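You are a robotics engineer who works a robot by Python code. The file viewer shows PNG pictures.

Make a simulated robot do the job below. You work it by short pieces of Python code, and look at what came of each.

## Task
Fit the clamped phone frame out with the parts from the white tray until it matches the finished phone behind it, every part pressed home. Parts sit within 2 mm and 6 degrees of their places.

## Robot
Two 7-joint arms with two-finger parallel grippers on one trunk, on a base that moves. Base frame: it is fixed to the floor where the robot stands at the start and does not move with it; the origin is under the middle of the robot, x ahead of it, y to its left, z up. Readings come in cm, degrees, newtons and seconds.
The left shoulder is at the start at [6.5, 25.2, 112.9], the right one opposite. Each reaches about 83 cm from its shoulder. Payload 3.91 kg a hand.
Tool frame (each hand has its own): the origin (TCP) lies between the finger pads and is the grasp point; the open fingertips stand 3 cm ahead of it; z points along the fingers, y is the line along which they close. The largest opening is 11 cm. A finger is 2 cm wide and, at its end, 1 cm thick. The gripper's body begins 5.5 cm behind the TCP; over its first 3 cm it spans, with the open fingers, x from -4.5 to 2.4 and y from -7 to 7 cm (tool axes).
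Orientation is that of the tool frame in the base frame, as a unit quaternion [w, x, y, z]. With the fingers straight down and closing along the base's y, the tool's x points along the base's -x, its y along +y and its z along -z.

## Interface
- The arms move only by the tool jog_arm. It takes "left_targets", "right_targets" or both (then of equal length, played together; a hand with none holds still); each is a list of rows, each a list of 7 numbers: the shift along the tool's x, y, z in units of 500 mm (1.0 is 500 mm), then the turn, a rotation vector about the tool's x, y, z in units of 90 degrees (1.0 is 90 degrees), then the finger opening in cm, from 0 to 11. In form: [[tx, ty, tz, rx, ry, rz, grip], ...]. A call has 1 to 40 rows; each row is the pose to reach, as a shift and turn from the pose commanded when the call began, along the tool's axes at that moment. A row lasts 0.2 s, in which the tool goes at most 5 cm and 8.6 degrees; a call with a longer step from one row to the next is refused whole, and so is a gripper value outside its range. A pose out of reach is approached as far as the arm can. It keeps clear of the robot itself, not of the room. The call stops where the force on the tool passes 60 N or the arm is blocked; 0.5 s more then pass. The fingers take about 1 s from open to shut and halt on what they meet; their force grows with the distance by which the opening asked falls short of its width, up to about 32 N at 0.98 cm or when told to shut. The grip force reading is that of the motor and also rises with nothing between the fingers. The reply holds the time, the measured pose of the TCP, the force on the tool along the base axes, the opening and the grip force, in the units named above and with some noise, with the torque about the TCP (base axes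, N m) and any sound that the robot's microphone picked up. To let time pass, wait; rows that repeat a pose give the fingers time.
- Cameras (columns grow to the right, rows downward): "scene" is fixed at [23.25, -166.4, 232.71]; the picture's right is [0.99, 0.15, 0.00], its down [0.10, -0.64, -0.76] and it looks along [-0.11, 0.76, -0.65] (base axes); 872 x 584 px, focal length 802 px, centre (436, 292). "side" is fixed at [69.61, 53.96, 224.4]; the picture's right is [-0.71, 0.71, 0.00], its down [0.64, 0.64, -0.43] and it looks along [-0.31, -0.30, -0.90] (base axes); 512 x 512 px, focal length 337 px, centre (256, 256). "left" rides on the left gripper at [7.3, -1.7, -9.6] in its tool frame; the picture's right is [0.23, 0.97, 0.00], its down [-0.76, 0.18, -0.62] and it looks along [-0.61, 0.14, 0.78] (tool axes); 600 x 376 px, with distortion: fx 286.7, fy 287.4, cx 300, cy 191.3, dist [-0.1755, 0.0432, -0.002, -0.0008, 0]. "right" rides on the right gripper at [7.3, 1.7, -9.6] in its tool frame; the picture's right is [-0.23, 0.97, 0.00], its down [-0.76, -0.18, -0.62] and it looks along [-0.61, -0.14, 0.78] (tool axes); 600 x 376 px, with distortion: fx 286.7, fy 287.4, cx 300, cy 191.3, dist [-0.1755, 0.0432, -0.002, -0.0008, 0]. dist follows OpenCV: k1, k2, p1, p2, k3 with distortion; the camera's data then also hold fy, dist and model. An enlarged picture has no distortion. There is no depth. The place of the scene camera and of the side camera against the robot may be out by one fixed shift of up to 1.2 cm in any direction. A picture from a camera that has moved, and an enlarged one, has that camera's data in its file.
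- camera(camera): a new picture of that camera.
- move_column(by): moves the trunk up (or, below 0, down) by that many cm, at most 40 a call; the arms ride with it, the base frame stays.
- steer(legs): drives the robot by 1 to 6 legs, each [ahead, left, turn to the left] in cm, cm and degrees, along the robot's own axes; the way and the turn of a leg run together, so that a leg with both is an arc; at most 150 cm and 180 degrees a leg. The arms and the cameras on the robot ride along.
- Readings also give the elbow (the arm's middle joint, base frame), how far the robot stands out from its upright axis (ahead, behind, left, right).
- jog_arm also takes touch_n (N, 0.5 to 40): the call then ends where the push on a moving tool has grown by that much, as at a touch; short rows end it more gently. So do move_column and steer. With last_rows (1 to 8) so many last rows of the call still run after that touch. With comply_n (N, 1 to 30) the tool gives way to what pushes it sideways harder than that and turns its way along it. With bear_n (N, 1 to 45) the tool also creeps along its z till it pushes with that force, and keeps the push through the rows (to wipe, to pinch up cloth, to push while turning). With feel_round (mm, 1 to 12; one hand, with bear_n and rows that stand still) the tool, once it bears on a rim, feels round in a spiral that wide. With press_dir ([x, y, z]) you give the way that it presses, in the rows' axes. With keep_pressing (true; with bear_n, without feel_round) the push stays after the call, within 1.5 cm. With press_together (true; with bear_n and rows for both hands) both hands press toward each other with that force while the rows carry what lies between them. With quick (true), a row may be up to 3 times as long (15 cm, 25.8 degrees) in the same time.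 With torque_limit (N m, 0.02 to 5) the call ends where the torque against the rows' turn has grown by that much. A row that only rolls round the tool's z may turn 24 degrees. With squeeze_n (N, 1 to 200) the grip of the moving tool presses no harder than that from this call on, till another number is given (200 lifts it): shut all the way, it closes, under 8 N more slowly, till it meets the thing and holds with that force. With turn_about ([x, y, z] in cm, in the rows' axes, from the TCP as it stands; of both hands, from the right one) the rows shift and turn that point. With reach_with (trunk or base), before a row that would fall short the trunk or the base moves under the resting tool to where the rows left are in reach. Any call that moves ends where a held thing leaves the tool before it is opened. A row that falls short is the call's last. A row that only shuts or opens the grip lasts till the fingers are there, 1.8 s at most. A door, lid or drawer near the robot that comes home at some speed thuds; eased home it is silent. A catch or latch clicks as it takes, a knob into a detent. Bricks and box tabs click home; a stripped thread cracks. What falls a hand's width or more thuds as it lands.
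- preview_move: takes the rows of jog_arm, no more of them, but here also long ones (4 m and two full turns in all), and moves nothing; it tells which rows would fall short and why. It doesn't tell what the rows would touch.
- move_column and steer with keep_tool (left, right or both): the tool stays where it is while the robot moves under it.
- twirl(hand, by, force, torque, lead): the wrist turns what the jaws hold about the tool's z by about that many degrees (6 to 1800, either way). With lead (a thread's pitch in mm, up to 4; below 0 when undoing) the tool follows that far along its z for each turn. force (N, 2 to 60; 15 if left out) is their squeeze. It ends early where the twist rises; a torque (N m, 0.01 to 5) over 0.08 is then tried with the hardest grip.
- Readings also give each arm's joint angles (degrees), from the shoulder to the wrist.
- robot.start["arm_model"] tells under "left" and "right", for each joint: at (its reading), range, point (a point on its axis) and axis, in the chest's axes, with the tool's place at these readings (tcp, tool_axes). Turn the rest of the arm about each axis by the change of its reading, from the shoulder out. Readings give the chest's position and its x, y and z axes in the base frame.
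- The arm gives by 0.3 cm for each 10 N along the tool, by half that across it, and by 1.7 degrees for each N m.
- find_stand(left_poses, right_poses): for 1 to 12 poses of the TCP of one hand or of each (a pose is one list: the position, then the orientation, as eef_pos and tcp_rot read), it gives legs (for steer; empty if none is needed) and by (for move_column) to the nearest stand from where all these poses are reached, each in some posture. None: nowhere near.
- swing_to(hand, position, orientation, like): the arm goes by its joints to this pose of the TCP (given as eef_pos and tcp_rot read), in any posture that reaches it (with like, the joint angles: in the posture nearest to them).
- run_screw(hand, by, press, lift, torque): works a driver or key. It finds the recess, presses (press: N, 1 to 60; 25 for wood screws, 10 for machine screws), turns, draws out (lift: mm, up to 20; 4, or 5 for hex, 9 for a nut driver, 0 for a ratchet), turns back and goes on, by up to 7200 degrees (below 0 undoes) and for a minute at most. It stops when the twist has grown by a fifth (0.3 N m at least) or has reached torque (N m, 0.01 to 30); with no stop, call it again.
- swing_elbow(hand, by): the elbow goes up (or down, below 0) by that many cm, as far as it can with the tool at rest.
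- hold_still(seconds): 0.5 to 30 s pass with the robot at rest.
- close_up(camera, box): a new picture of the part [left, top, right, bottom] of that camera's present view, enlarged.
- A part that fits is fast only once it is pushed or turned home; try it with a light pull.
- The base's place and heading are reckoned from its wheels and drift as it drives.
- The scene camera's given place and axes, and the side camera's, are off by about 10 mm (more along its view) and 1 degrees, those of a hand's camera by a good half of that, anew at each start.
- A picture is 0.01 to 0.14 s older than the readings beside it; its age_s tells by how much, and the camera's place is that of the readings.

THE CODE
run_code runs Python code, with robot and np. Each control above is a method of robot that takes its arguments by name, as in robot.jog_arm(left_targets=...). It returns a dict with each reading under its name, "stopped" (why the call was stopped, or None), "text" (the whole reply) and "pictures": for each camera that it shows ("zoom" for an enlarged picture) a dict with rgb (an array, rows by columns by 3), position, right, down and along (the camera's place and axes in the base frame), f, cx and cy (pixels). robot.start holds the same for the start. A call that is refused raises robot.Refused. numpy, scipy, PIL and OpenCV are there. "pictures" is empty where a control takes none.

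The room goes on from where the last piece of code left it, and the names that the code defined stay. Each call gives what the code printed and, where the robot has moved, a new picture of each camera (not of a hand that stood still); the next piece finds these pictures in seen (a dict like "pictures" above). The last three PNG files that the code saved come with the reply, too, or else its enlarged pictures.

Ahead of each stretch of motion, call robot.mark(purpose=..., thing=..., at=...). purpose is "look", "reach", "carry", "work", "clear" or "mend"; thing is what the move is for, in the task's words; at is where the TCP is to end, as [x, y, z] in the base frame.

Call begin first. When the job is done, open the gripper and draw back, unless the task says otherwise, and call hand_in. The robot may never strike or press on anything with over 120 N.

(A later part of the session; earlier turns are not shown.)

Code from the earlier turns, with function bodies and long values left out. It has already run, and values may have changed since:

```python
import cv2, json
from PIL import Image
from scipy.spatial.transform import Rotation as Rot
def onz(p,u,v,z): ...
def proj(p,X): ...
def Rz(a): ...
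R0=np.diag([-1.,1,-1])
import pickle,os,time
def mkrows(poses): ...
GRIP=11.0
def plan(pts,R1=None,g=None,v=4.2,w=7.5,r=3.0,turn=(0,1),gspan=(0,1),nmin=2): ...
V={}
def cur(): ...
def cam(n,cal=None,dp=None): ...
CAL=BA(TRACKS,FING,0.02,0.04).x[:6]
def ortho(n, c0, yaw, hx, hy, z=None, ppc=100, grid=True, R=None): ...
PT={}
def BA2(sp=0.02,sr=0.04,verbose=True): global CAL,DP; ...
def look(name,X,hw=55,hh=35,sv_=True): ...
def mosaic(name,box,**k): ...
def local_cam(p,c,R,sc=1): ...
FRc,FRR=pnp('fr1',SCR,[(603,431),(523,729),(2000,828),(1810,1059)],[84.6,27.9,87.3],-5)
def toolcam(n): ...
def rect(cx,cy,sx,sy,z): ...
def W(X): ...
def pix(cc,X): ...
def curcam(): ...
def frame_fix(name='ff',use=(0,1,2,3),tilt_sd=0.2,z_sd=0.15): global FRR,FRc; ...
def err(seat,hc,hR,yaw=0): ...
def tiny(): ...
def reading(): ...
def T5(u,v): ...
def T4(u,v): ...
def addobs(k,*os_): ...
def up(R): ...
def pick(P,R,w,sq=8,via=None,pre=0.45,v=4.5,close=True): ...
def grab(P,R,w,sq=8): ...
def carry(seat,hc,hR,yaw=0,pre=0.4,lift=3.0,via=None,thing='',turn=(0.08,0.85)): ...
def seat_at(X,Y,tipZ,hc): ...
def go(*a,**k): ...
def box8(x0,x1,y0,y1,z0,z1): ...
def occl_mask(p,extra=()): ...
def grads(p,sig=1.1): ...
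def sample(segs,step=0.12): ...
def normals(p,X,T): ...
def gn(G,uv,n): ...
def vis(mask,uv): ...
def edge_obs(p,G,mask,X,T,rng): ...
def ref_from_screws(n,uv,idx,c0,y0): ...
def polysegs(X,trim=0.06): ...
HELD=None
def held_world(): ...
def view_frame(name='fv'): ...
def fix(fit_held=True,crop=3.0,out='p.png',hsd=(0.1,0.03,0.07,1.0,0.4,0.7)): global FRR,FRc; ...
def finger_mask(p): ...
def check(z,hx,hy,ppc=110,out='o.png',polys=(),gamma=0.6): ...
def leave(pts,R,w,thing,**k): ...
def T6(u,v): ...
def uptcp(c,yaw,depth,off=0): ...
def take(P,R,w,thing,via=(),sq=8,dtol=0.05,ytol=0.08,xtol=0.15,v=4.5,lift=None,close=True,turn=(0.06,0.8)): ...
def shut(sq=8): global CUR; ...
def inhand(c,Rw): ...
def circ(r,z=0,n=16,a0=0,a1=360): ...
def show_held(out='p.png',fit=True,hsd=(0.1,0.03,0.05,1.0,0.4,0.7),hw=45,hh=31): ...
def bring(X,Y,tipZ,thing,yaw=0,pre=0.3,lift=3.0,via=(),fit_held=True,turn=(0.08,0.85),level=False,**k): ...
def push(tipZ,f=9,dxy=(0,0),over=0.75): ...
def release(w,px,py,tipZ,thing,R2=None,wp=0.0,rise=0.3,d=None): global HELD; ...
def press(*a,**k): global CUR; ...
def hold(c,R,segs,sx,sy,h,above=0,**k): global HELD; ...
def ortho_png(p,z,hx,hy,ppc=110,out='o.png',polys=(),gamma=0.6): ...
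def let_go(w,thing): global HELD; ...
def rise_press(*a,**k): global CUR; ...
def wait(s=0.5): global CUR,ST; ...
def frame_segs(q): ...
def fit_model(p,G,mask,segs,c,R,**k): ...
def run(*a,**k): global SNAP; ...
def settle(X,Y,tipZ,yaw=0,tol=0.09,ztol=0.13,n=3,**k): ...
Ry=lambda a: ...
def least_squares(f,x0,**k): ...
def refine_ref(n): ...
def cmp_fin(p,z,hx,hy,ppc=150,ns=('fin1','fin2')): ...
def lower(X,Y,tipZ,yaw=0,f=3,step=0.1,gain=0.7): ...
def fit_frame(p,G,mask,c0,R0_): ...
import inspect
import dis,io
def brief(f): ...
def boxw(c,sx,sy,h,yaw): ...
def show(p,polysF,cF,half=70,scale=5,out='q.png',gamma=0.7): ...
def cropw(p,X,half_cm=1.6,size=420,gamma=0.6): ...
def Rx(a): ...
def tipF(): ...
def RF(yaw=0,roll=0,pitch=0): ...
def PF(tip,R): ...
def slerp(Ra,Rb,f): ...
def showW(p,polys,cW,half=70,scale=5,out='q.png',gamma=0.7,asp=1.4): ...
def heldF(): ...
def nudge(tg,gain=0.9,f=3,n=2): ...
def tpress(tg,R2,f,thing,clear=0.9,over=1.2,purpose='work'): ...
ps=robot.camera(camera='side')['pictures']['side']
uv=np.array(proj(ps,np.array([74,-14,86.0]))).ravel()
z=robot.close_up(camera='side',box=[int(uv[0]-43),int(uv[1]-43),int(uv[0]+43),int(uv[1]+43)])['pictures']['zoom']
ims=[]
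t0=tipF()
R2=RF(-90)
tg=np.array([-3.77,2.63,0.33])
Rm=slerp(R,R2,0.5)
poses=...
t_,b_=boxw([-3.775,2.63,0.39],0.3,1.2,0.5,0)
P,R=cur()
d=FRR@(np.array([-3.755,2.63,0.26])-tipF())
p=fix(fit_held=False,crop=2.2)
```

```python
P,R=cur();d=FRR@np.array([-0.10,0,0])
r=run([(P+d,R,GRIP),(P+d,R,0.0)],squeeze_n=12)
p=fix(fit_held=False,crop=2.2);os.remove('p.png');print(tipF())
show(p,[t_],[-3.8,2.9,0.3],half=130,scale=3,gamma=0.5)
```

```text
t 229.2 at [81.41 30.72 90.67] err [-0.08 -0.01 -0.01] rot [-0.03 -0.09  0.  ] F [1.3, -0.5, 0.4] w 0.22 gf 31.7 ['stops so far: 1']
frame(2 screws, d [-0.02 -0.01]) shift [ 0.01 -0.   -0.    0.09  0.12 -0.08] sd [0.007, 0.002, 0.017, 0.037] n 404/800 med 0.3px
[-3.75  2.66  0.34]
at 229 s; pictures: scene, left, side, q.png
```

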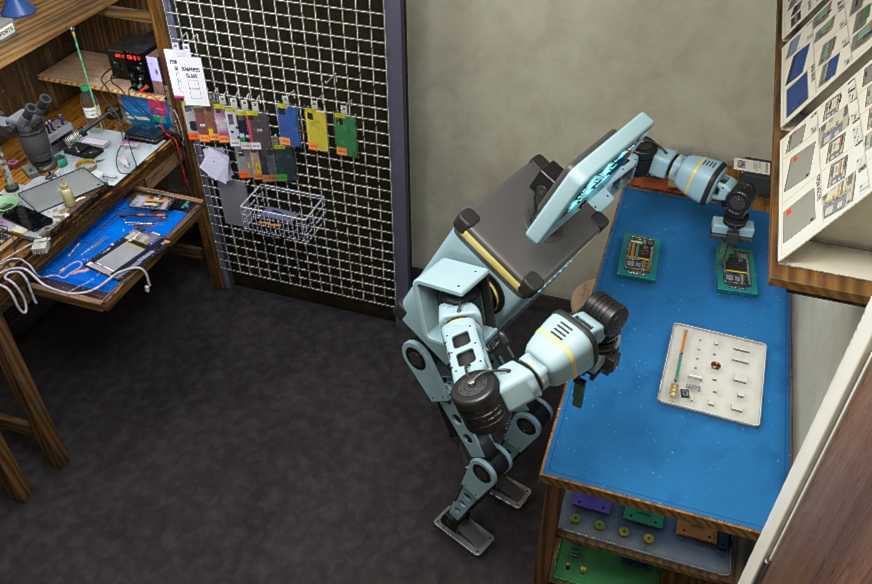

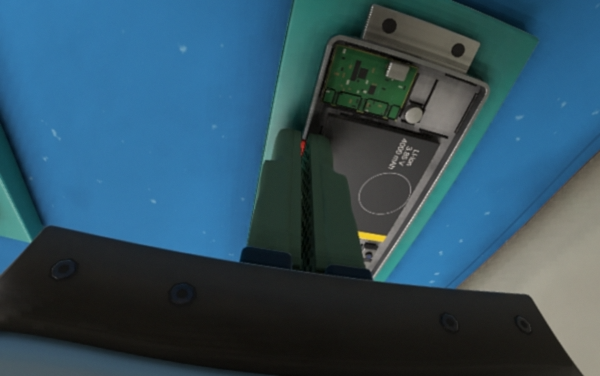

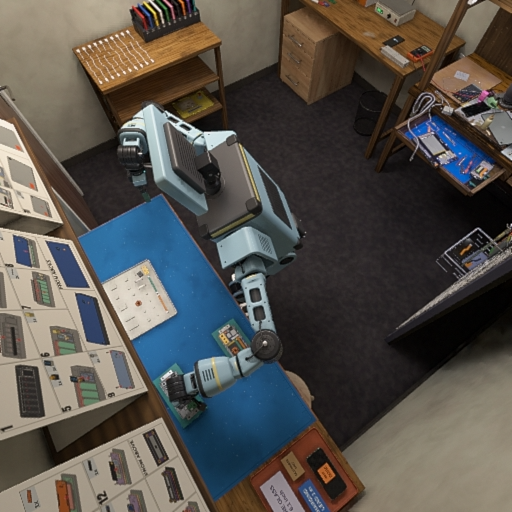

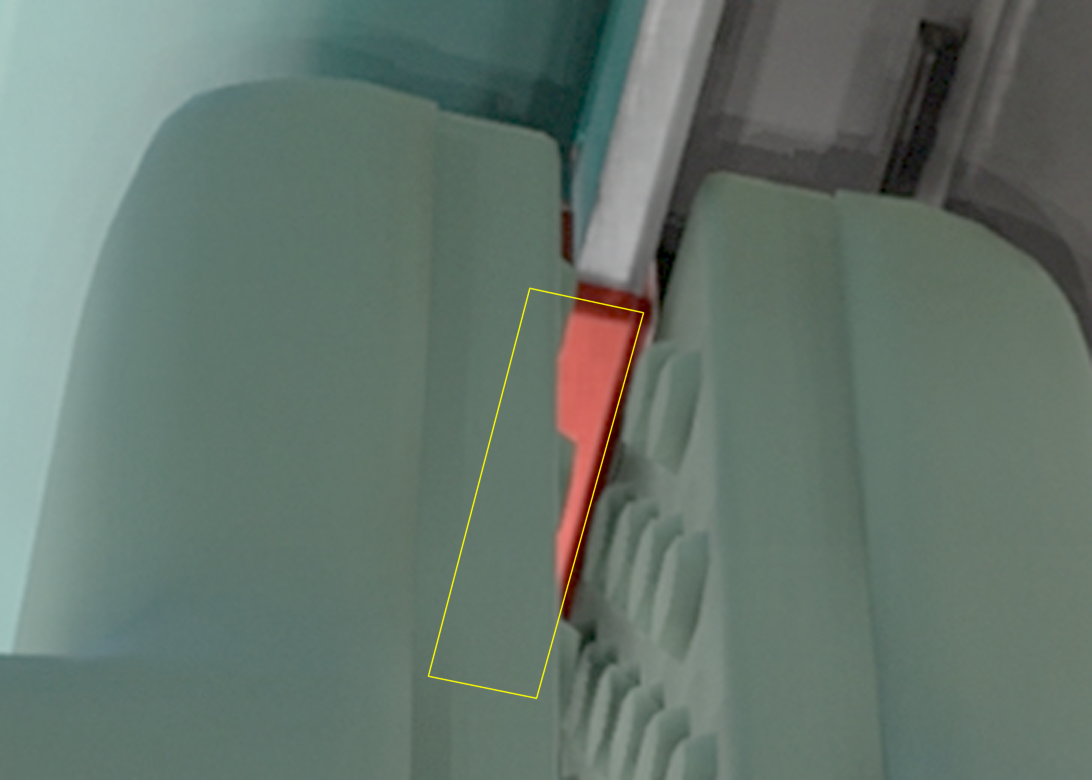

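```python
hold(*inhand(W(np.array([-3.75,2.64,0.39])),None),polysegs(rect(0,0,1.14,0.28,0)),1.2,0.3,0.5,0)
HELD['c'][1]=0;print(HELD['c'])
P,R=cur()
robot.mark(purpose='mend',thing='red button',at=list(P+[0,0,1.0]))
r=run([(P+[0,0,z],R,GRIP) for z in (0.15,0.35,0.65,1.0)],touch_n=6)
p=fix(fit_held=False,crop=2.2);os.remove('p.png');print(tipF())
t_,b_=boxw(heldF(),0.3,1.2,0.5,0)
show(p,[t_,b_],heldF(),half=150,scale=2.5,gamma=0.5)
src=np.array([[355,590],[722,597],[616,645],[427,367],[283,475],[392,264]],float)
dst=np.array([[79.97,-16.13],[70.8,-6.67],[74.63,-7.95],[73.12,-21.39],[79.23,-21.63],[71.66,-25.58]])
A=np.linalg.lstsq(np.c_[src,np.ones(6)],dst,rcond=None)[0];print(np.c_[src,np.ones(6)]@A-dst)
for q in ([388,762],[492,703],[436,865],[541,806],[483,447]): print(q,np.r_[q,1]@A)
print([np.round(PT[k],2) for k in PT if k.startswith('Tbat')])
```

```text
[ 0.02  0.   -2.95]
t 230.4 at [81.45 30.73 91.66] err [ 0.04  0.01 -0.01] rot [-0.1   0.26 -0.17] F [0.0, 1.3, 0.4] w 0.27 gf 13.6 ['stops so far: 1']
frame(2 screws, d [ 0.05 -0.04]) shift [-0.03  0.    0.03 -0.09  0.09 -0.11] sd [0.007, 0.002, 0.017, 0.038] n 434/800 med 0.3px
[-3.76  2.68  1.3 ]
[[ 0.02 -0.04]
 [ 0.02 -0.05]
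 [-0.03  0.08]
 [-0.01 -0.03]
 [-0.01  0.01]
 [ 0.01  0.03]]
[388, 762] [83.05 -9.9 ]
[492, 703] [79.07 -9.15]
[436, 865] [84.16 -5.43]
[541, 806] [80.16 -4.66]
[483, 447] [ 73.5  -17.48]
[array([ 77.76, -10.58,  86.61]), array([ 77.88, -10.04,  86.62]), array([ 83.49, -11.31,  86.62]), array([ 83.35, -11.85,  86.62]), array([84.94, -4.88, 86.62])]
at 230 s; pictures: scene, left, side, q.png
```

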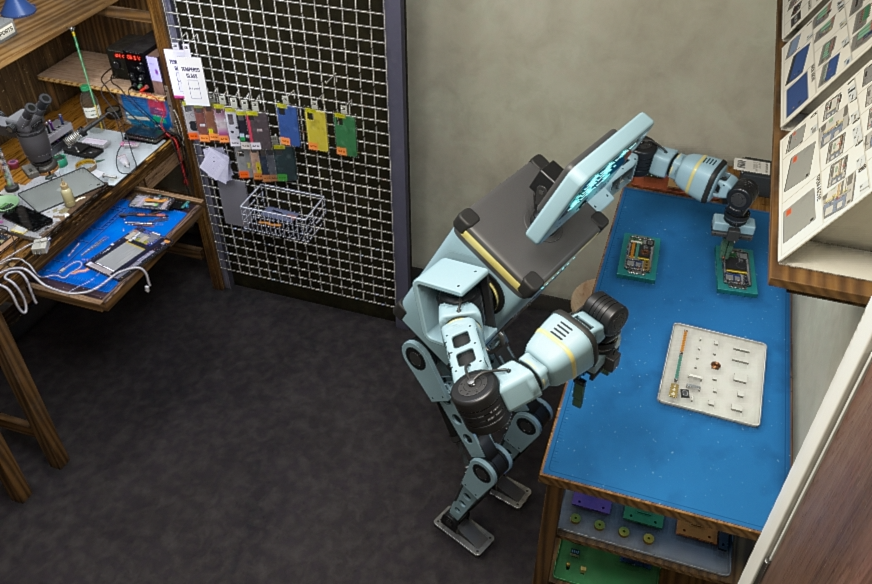

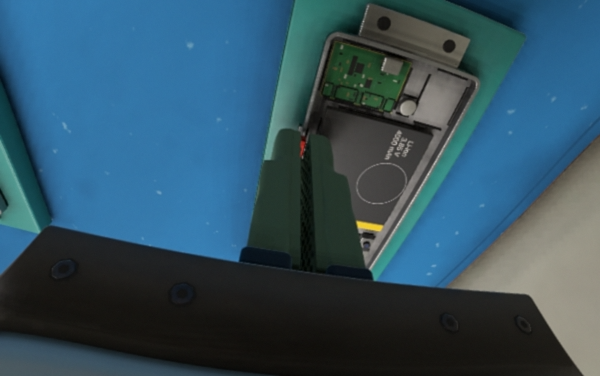

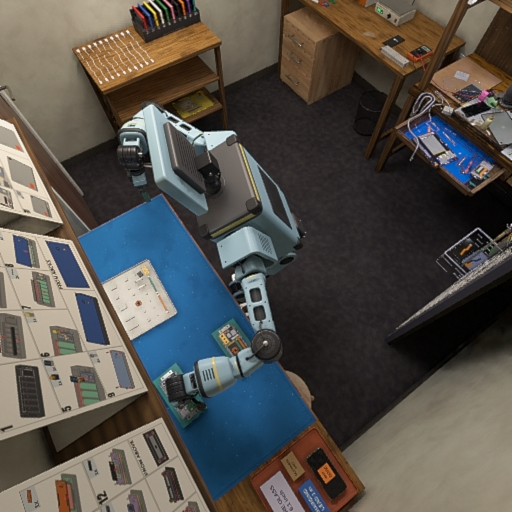

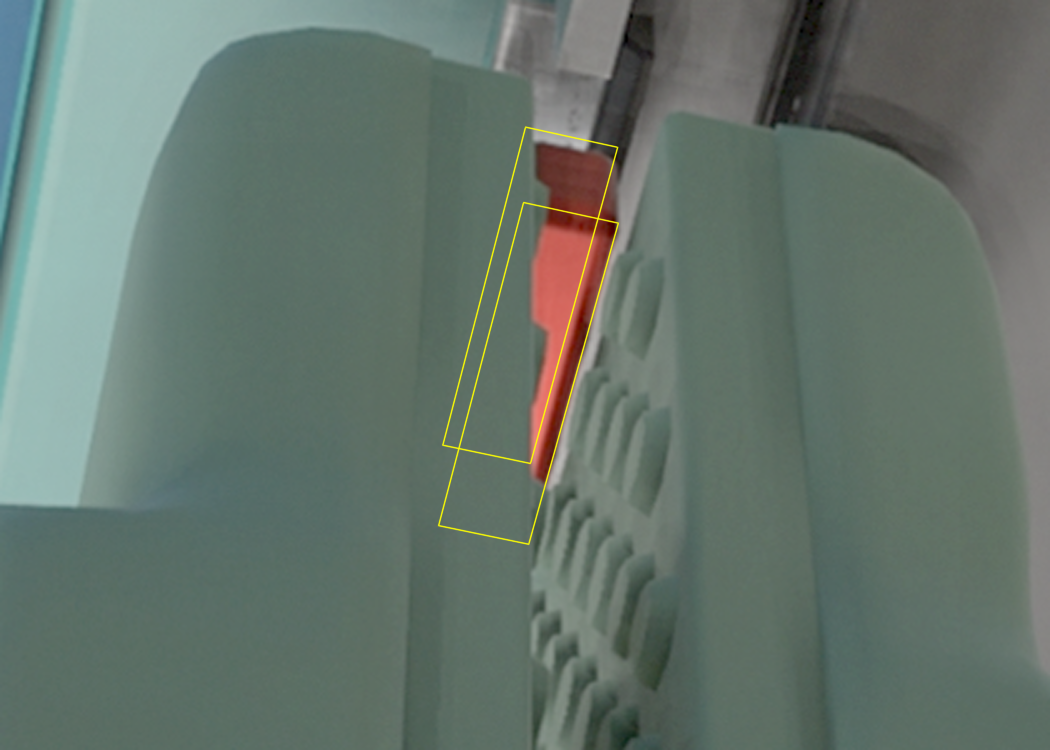

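```python
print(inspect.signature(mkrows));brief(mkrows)
def RT(yaw=-12.7,pitch=0): return Rz(yaw)@Rot.from_euler('y',pitch,degrees=True).as_matrix()@R0
def rowsof(poses):
    P,R=cur();return [list(R.T@(Pp-P)/50.0)+list(np.degrees(Rot.from_matrix(R.T@Rr).as_rotvec())/90.0)+[g] for Pp,Rr,g in poses]
for nm_,q in (('ridge2',[80.9,-4.8,86.4]),('ear',[73.5,-17.48,86.4])):
    q=np.array(q)
    Rs=[RT(-102.7),RT(-57),RT(-12.7),RT(pitch=20),RT(pitch=30),RT(pitch=42),RT(pitch=0),RT(pitch=-30),RT(pitch=-42)]
    r_=robot.preview_move(left_targets=rowsof([(q-3*Rr[:,2],Rr,GRIP) for Rr in Rs]))
    print(nm_,r_['text'])
```

```text
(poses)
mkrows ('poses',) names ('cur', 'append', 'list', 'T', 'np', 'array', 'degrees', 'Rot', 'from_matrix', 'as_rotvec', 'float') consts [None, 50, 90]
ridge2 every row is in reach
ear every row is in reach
at 230 s; pictures: scene, side
```

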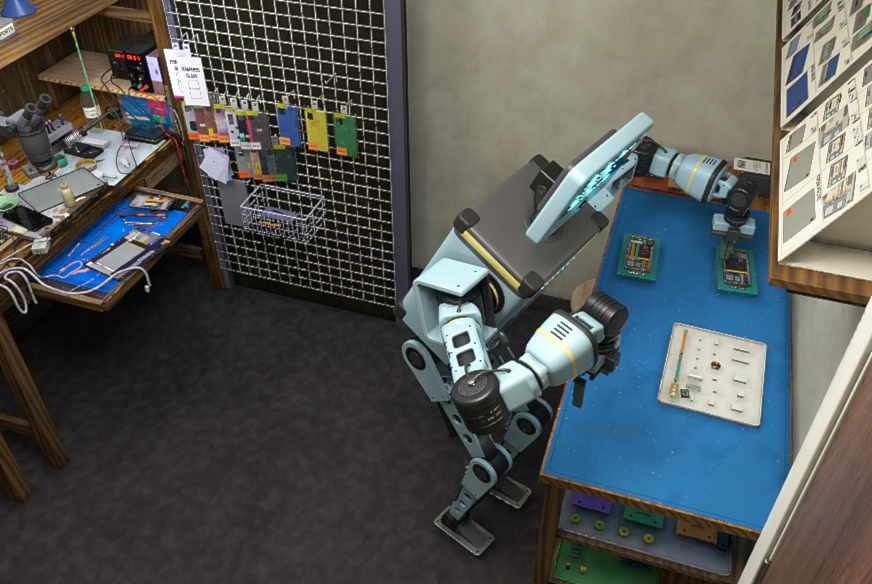

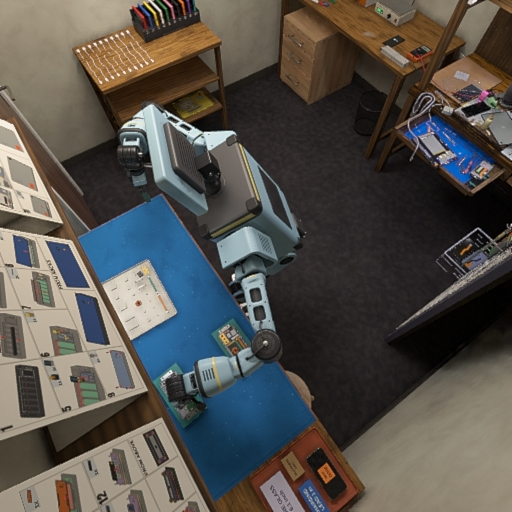

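```python
psc=robot.camera(camera='scene')['pictures']['scene'];psd=robot.camera(camera='side')['pictures']['side']
def rayd(p,u,v):
    d=np.array(p['along'])+np.array(p['right'])*(u-p['cx'])/p['f']+np.array(p['down'])*(v-p['cy'])/p['f'];return np.array(p['position'],float),d/np.linalg.norm(d)
def planeof(p,a,b):
    o,d1=rayd(p,*a);_,d2=rayd(p,*b);n=np.cross(d1,d2);return n/np.linalg.norm(n),o
n2,o2=planeof(psd,(0,190),(217,512))
for uv in ((776,20),(773,150),(770,265),(770,284)):
    o,d=rayd(psc,*uv);t=(o2-o)@n2/(d@n2);print('shelf edge',uv,o+t*d)
for uv in ((792,300),(790,450),(786,480)):
    print('table back',onz(psc,uv[0],uv[1],85.3))
for s in ('left',):
    am=robot.start['arm_model'][s];print({k:(np.round(v,1) if k in('tcp',) else None) for k,v in am.items()} if isinstance(am,dict) else am)
print(robot.start['arm_model']['left'])
z=robot.close_up(camera='scene',box=[640,200,872,480])['pictures']['zoom'];Image.fromarray(z['rgb']).save('a.png')
```

```text
shelf edge (776, 20) [ 89.06  81.91 140.05]
shelf edge (773, 150) [ 96.02  70.44 102.95]
shelf edge (770, 265) [103.1   59.91  65.55]
shelf edge (770, 284) [104.07  56.84  59.89]
table back [97.13 17.61 85.3 ]
table back [ 86.71 -37.6   85.3 ]
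table back [ 84.26 -46.46  85.3 ]
{'at': None, 'range': None, 'point': None, 'axis': None, 'slides': None, 'tcp': array([27.3, 12.1, 12.1]), 'tool_axes': None}
{'at': [134.41, 34.43, -72.5, 123.14, 117.28, -103.98, 94.31], 'range': [[-66.0, 170.0], [-23.0, 147.0], [-147.0, 147.0], [2.0, 144.0], [-164.0, 164.0], [-115.0, 115.0], [-172.0, 172.0]], 'point': [[2.0, 18.2, 0.0], [2.0, 25.2, 0.0], [7.88, 30.85, 5.76], [22.13, 41.66, 20.99], [22.17, 32.28, 25.18], [18.5, 12.06, 28.95], [21.03, 12.06, 24.07]], 'axis': [[0.0, -1.0, 0.0], [-0.6998, 0.0, 0.7143], [-0.5891, -0.5655, -0.5772], [0.7889, -0.2481, -0.5622], [0.1758, 0.9678, -0.1803], [-0.8849, 0.0751, -0.4597], [-0.4611, -0.0005, 0.8874]], 'slides': [False, False, False, False, False, False, False], 'tcp': [27.26, 12.07, 12.09], 'tool_axes': [[-0.8874, 0.0, -0.4611], [-0.0003, 1.0, 0.0004], [0.4611, 0.0005, -0.8874]]}
at 230 s; pictures: a.png
```

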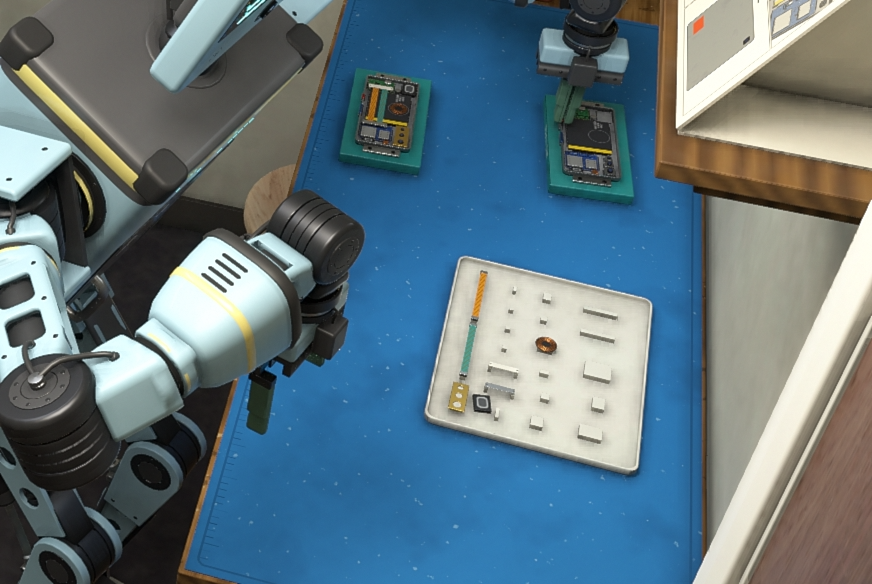

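```python
PO=np.array([74.63,-7.95,86.16])
for yw in (77.3,-102.7):
    q=PO+[0,0,0.25]
    Rs=[RT(-57),RT(-12.7),RT((yw-12.7)/2,18),RT(yw,35),RT(yw,42),RT(yw,0),RT(yw,-35),RT(yw,-42)]
    r_=robot.preview_move(left_targets=rowsof([(q-3*Rr[:,2],Rr,GRIP) for Rr in Rs]))
    print(yw,r_['text'])
tiny()
```

```text
77.3 every row is in reach
-102.7 every row is in reach
at 230 s; pictures: scene, side, n.png
```

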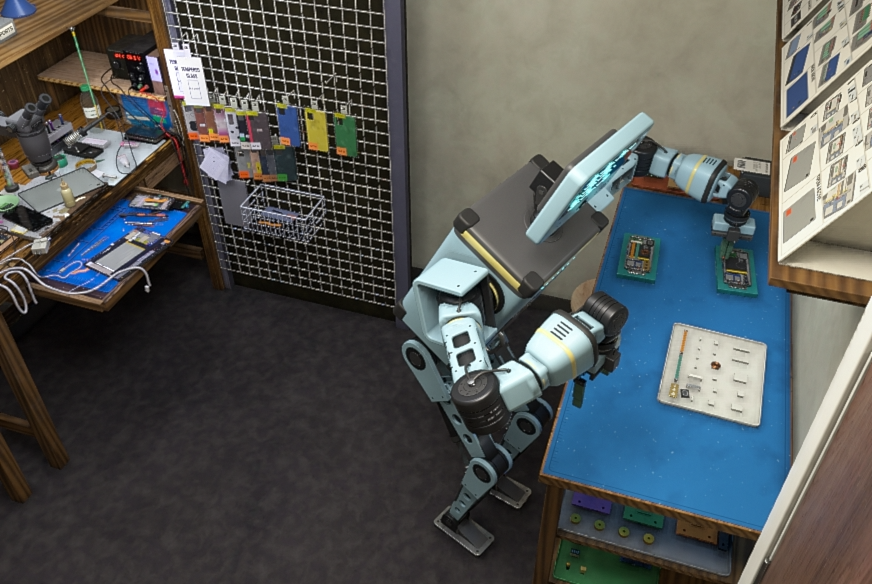

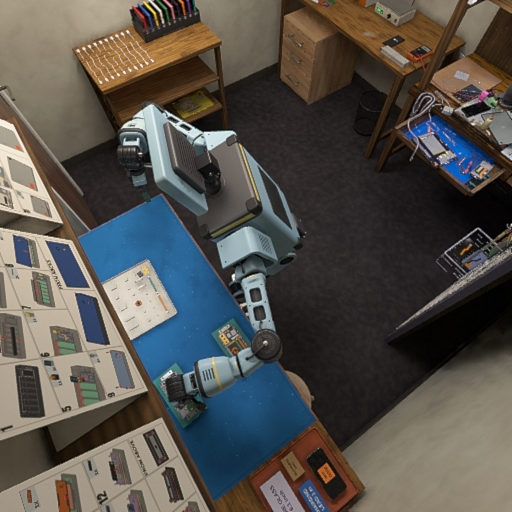

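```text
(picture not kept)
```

```python
P,R=cur();R2=RT(-12.7)
Pt=PO+[0,0,0.5+0.55]-up(R2)@HELD['c']
robot.mark(purpose='mend',thing='red button',at=list(Pt-[0,0,0.55]))
poses=plan([P+[0,0,2.2],Pt+[0.6,3,3.0],Pt+[0,0,0.9]],R1=R2,v=4.5,r=2.0,turn=(0.06,0.9))
poses+=[(Pt+[0,0,0.3],R2,GRIP),(Pt,R2,GRIP)]
r=run(poses);print(r['stopped'])
def hv_(X,hw=50,hh=36):
    look('h',X,hw,hh,False);return V['h']
p=hv_(PO)
print(p.keys())
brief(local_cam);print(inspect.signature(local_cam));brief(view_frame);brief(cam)
P,R=cur();cW=P+up(R)@HELD['c'];print(cW)
t_,b_=boxw(cW,1.2,0.3,0.5,-12.7);t2,b2=boxw(PO,0.75,0.75,0.7,-12.7)
showW(p,[t_,b_,t2,b2],PO+[0,0,0.4],half=170,scale=2.5)
```

```text
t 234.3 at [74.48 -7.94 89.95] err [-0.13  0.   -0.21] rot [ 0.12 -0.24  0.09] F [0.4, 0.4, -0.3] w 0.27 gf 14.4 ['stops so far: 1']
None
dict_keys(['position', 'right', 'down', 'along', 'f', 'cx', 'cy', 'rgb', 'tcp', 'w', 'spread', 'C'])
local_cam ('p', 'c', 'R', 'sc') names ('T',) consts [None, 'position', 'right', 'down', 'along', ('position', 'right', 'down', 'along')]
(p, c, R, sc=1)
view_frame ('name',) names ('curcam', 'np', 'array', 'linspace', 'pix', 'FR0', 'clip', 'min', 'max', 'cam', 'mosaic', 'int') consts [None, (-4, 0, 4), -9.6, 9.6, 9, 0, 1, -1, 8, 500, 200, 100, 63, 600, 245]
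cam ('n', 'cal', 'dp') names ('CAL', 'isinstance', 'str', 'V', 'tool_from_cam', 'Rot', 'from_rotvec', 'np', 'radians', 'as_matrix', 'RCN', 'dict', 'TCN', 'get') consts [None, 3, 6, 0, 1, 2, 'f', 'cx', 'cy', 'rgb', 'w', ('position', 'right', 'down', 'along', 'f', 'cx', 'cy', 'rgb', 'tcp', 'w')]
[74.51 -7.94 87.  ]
at 234 s; pictures: scene, left, side, q.png
```

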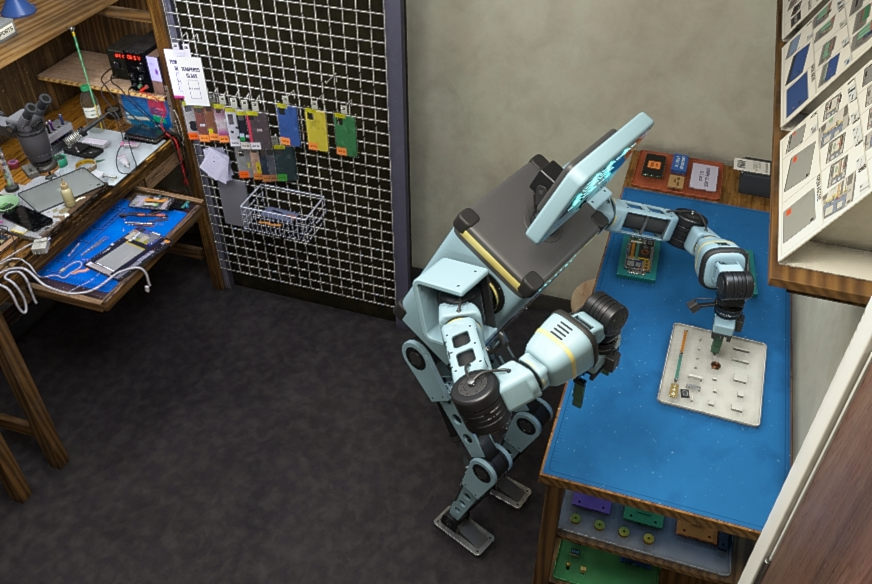

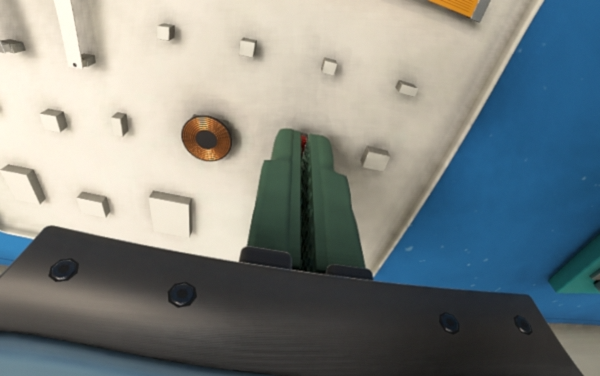

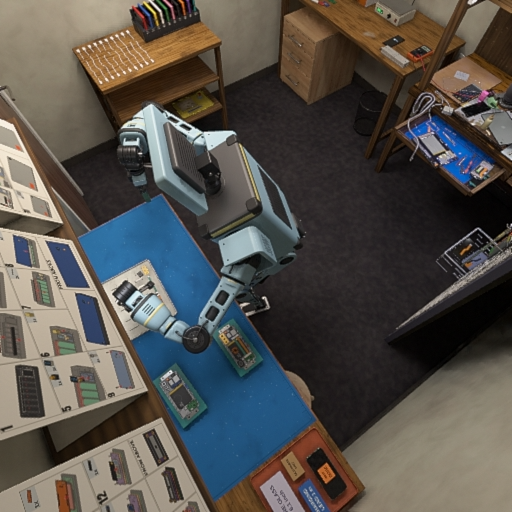

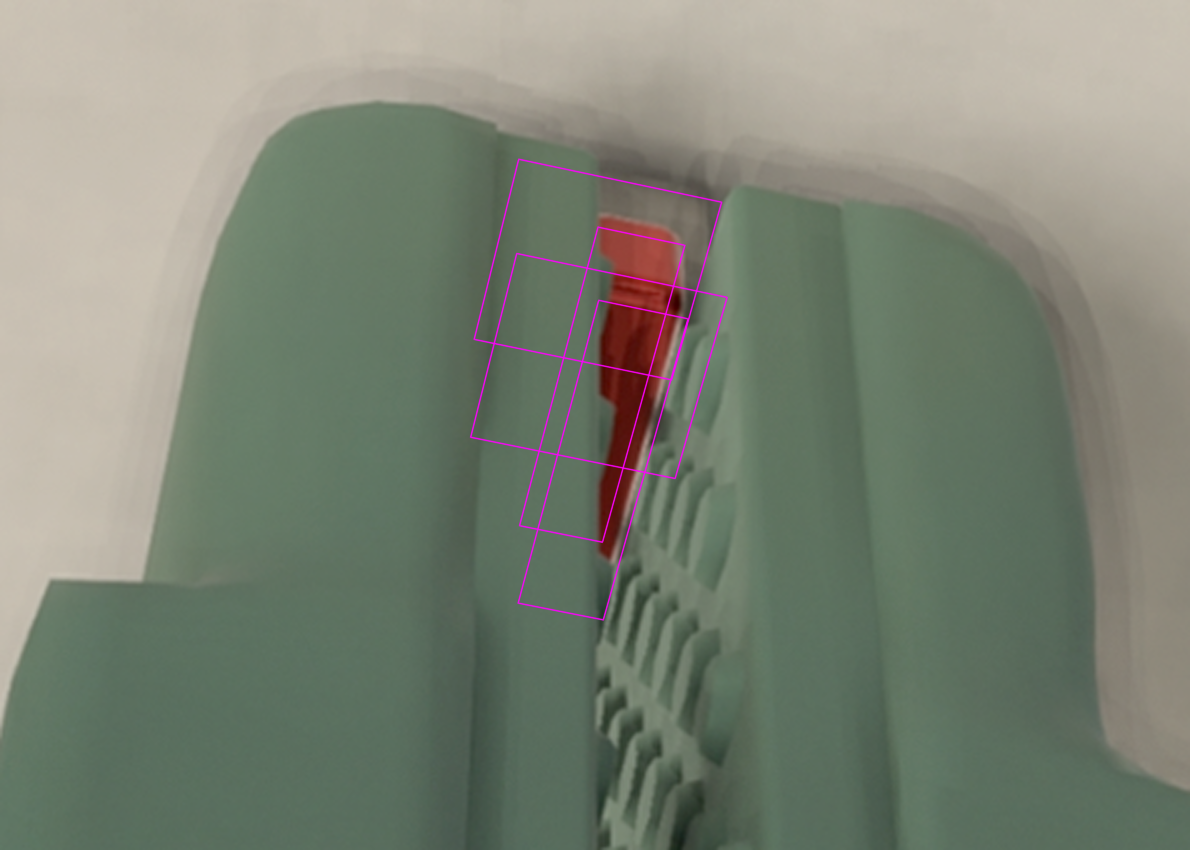

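```python
P,R=cur();cW=P+up(R)@HELD['c']
d=PO+[0,0,0.5-0.15]-cW
r=run([(P+d*np.array([1,1,f]),R,GRIP) for f in (0.3,0.55,0.8,1.0)],touch_n=1.5)
P,R=cur();cW=P+up(R)@HELD['c'];print(cW,r['stopped'])
p=look('h',PO,50,36,False)
t_,b_=boxw(cW,1.2,0.3,0.5,-12.7)
showW(p,[t_,b_,t2,b2],PO+[0,0,0.4],half=130,scale=3)
```

```text
t 235.3 at [74.69 -7.99 89.63] err [ 0.09 -0.04  0.17] rot [-0.05 -0.02  0.03] F [0.7, 0.4, -0.3] w 0.27 gf 14.4 ['stops so far: 1']
[74.72 -7.99 86.68] None
at 235 s; pictures: scene, left, side, q.png
```

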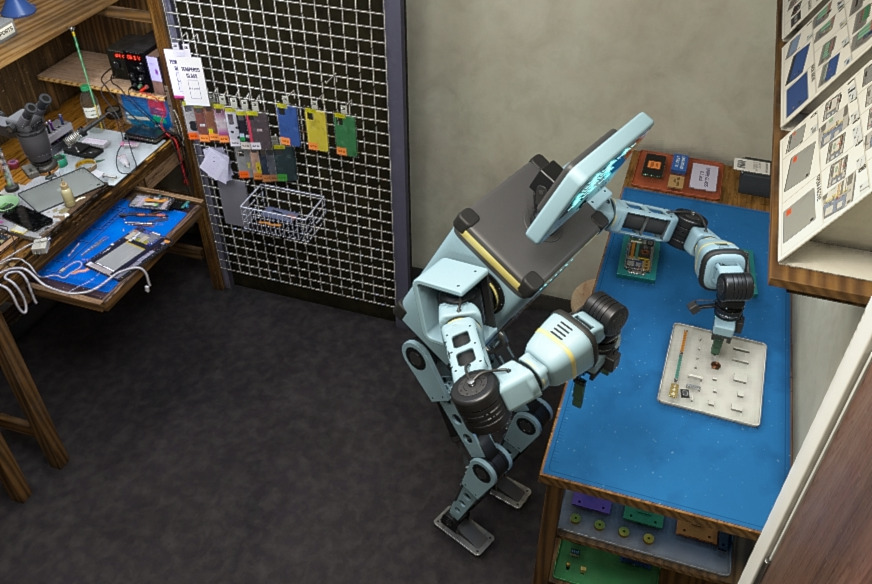

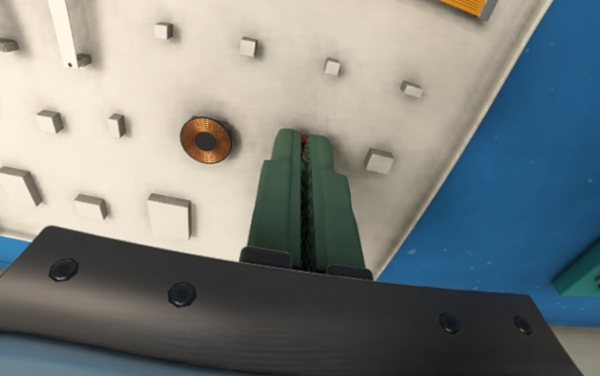

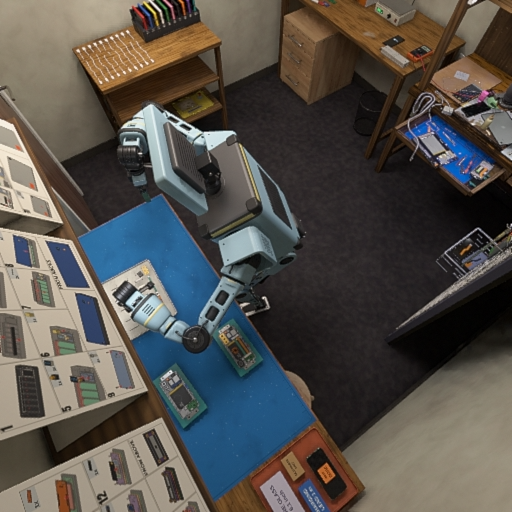

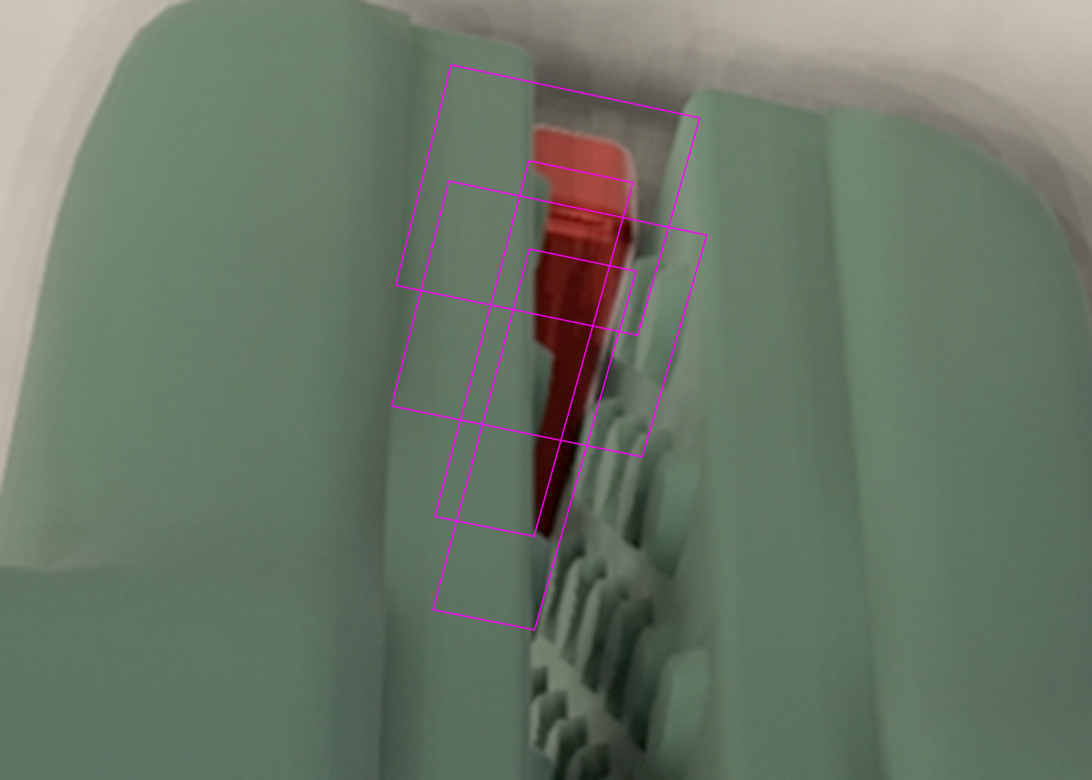

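```python
def tie(p):
    P,R=cur();Pp,Rp=p['tcp'][:2];M=R@Rp.T
    q=dict(p);q['position']=P+M@(np.array(p['position'])-Pp)
    for k in ('right','down','along'): q[k]=M@np.array(p[k])
    q['tcp']=(P,R);return q
def lookc(X,hw=50,hh=36): return tie(look('h',X,hw,hh,False))
print(p['tcp'][0],cur()[0])
P,R=cur()
r=run([(P+[-0.05,0.02,-0.07],R,GRIP),(P+[-0.05,0.02,-0.14],R,GRIP)],touch_n=1.5)
print(cur()[0],r['stopped'])
Fz=r['left_wrist_force'][2]
let_go(1.0,'red button')
p=lookc(PO)
t_,b_=boxw(PO+[0,0,0.5],1.2,0.3,0.5,-12.7)
showW(p,[t_,b_,t2,b2],PO+[0,0,0.4],half=130,scale=3)
```

```text
[74.69 -7.99 89.63] [74.69 -7.99 89.63]
t 236.2 at [74.69 -7.98 89.58] err [ 0.05 -0.01  0.09] rot [0.   0.01 0.  ] F [0.2, -0.9, 0.1] w 0.27 gf 13.3 ['stops so far: 1', 'stopped in row 2 (left hand): the force on the tool changed ']
[74.69 -7.98 89.58] stopped in row 2 (left hand): the force on the tool changed by as much as was asked; the commanded pose now lies on the row's line, as far along as the tool got
t 237.0 at [74.68 -7.98 89.58] err [-0. -0. -0.] rot [-0.    0.   -0.01] F [-0.3, 0.0, 0.1] w 0.9 gf 0.2 ['stops so far: 1']
at 237 s; pictures: scene, left, side, q.png
```

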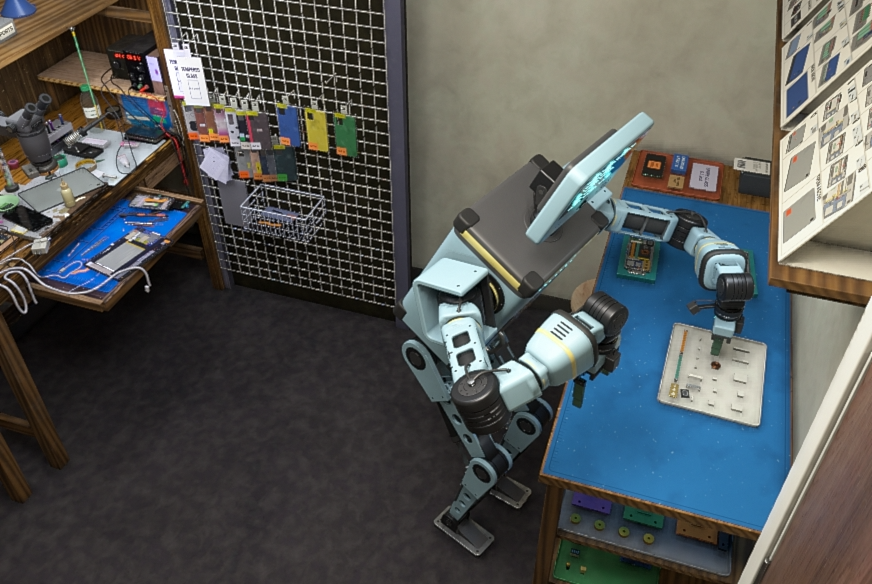

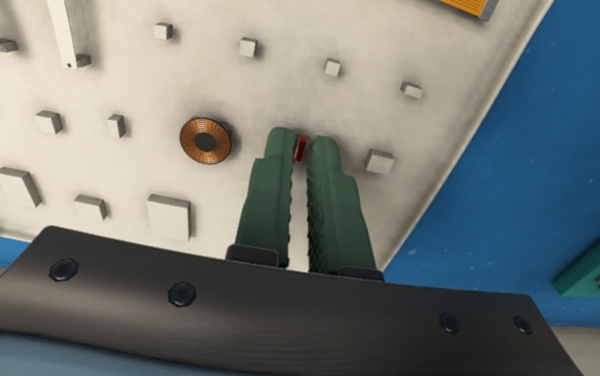

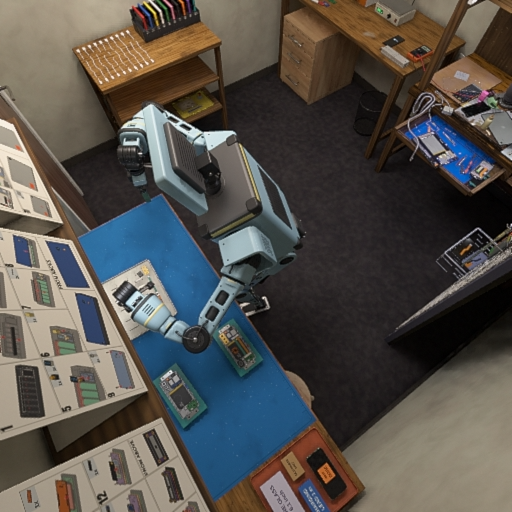

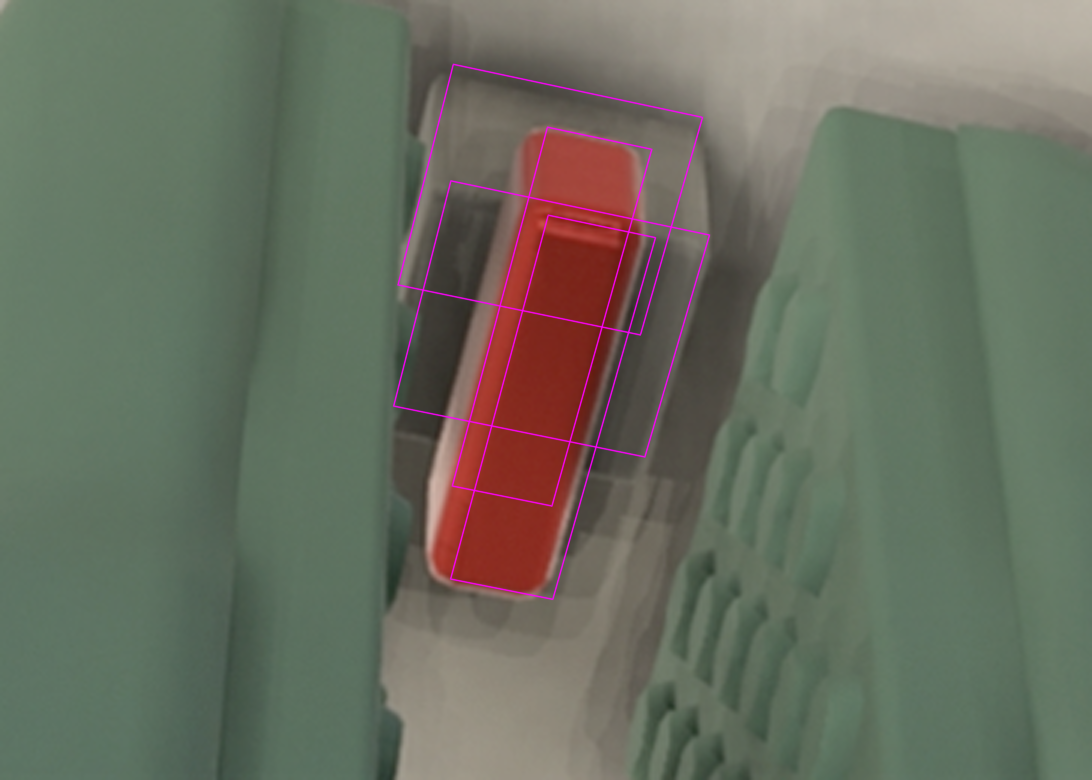

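```python
P,R=cur();Ru=up(R);w=r['left_width'] if False else 0.9
def handW(x): 
    P,R=cur();return P+up(R)@np.array(x,float)
def fingers(w,z=-3.0,h=1.2):
    return [[handW([-1,s*w/2,z]),handW([1,s*w/2,z]),handW([1,s*w/2,z+h]),handW([-1,s*w/2,z+h])] for s in (-1,1)]
showW(p,fingers(0.9),PO+[0,0,0.8],half=190,scale=2.2,out='q.png')
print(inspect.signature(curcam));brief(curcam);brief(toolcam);print(CAL,DP.keys() if isinstance(DP,dict) else DP)
cc=curcam();print({k:np.round(v,3) for k,v in cc.items() if k in('position','along')},np.round(p['position'],3),np.round(p['along'],3))
```

```text
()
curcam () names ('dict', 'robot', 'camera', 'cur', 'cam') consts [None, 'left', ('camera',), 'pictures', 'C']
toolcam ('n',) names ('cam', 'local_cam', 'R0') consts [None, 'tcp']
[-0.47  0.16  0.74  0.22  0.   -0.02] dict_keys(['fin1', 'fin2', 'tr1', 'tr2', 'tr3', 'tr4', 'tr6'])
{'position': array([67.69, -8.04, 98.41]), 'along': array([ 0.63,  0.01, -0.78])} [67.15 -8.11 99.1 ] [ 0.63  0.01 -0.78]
at 237 s; pictures: q.png
```

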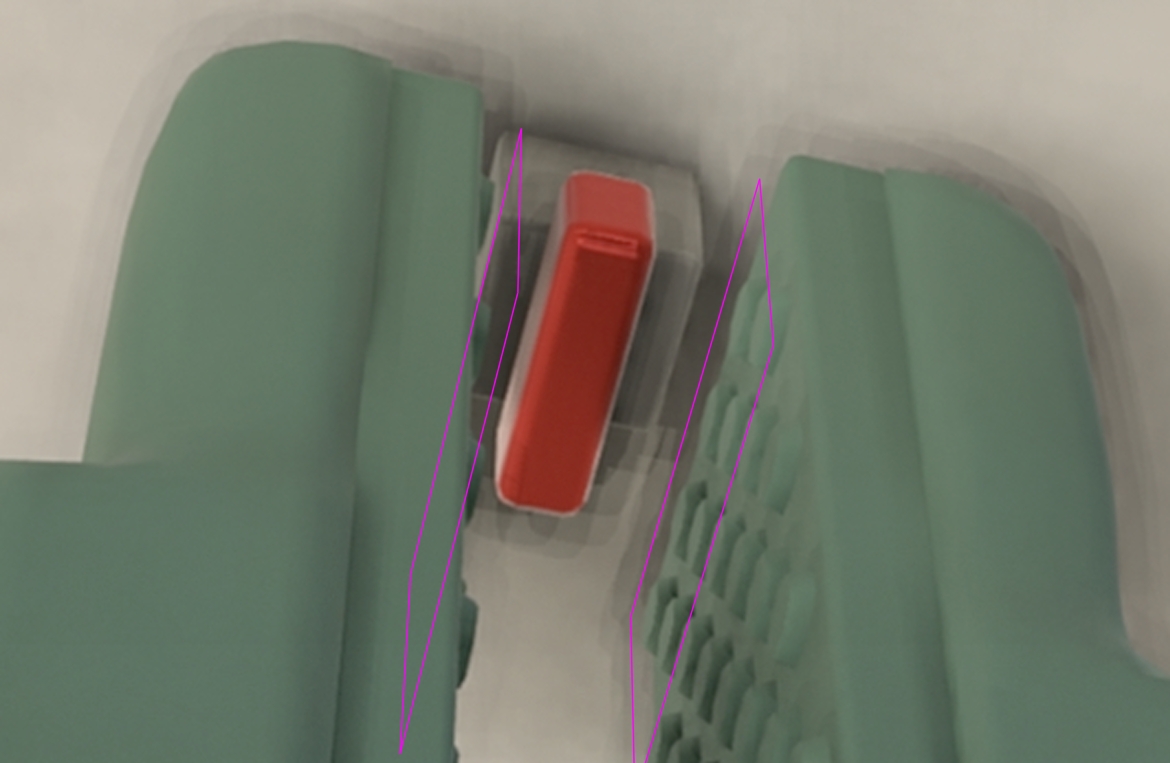

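```python
for n in ('fv','h','tr8','p'):
    q=cam(n);Pp,Rp=q['tcp'][:2]
    x=Pp+Rp@np.array([0,0,3.0])
    uv=np.array(proj(q,x)).ravel()
    print(n,np.round(Rp.T@(q['position']-Pp),3),np.round(Rp.T@q['along'],4),q['f'],'tip at',np.round(uv-[q['cx'],q['cy']],1), 'C',np.round(V[n]['C'][0]-Pp,3) if 'C' in V[n] else None)
print(np.round(HELD['c'],2) if HELD else None)
dis.dis(boxw) if False else None
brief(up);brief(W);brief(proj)
```

```text
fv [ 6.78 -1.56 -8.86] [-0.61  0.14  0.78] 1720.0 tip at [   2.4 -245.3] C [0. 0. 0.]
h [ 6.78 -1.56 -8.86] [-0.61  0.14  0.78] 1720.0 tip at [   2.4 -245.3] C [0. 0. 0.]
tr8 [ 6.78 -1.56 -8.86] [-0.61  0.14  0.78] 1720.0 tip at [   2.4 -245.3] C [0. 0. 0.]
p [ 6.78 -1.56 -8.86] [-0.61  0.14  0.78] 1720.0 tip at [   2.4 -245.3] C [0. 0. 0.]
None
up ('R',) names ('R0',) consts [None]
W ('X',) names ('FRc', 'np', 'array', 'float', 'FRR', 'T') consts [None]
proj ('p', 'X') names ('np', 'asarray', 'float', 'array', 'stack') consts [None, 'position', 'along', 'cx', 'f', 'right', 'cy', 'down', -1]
at 237 s; pictures: none, as the robot has not moved
```

```python
def lookc(X,hw=50,hh=36):
    look('h',X,hw,hh,False);return cam('h')
p=cam('h')
t_,b_=boxw(PO+[0,0,0.5],1.2,0.3,0.5,-12.7)
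showW(p,fingers(0.9,-3.06)+[t_,t2,b2],PO+[0,0,0.8],half=190,scale=2.2,out='q.png')
```

```text
at 237 s; pictures: q.png
```

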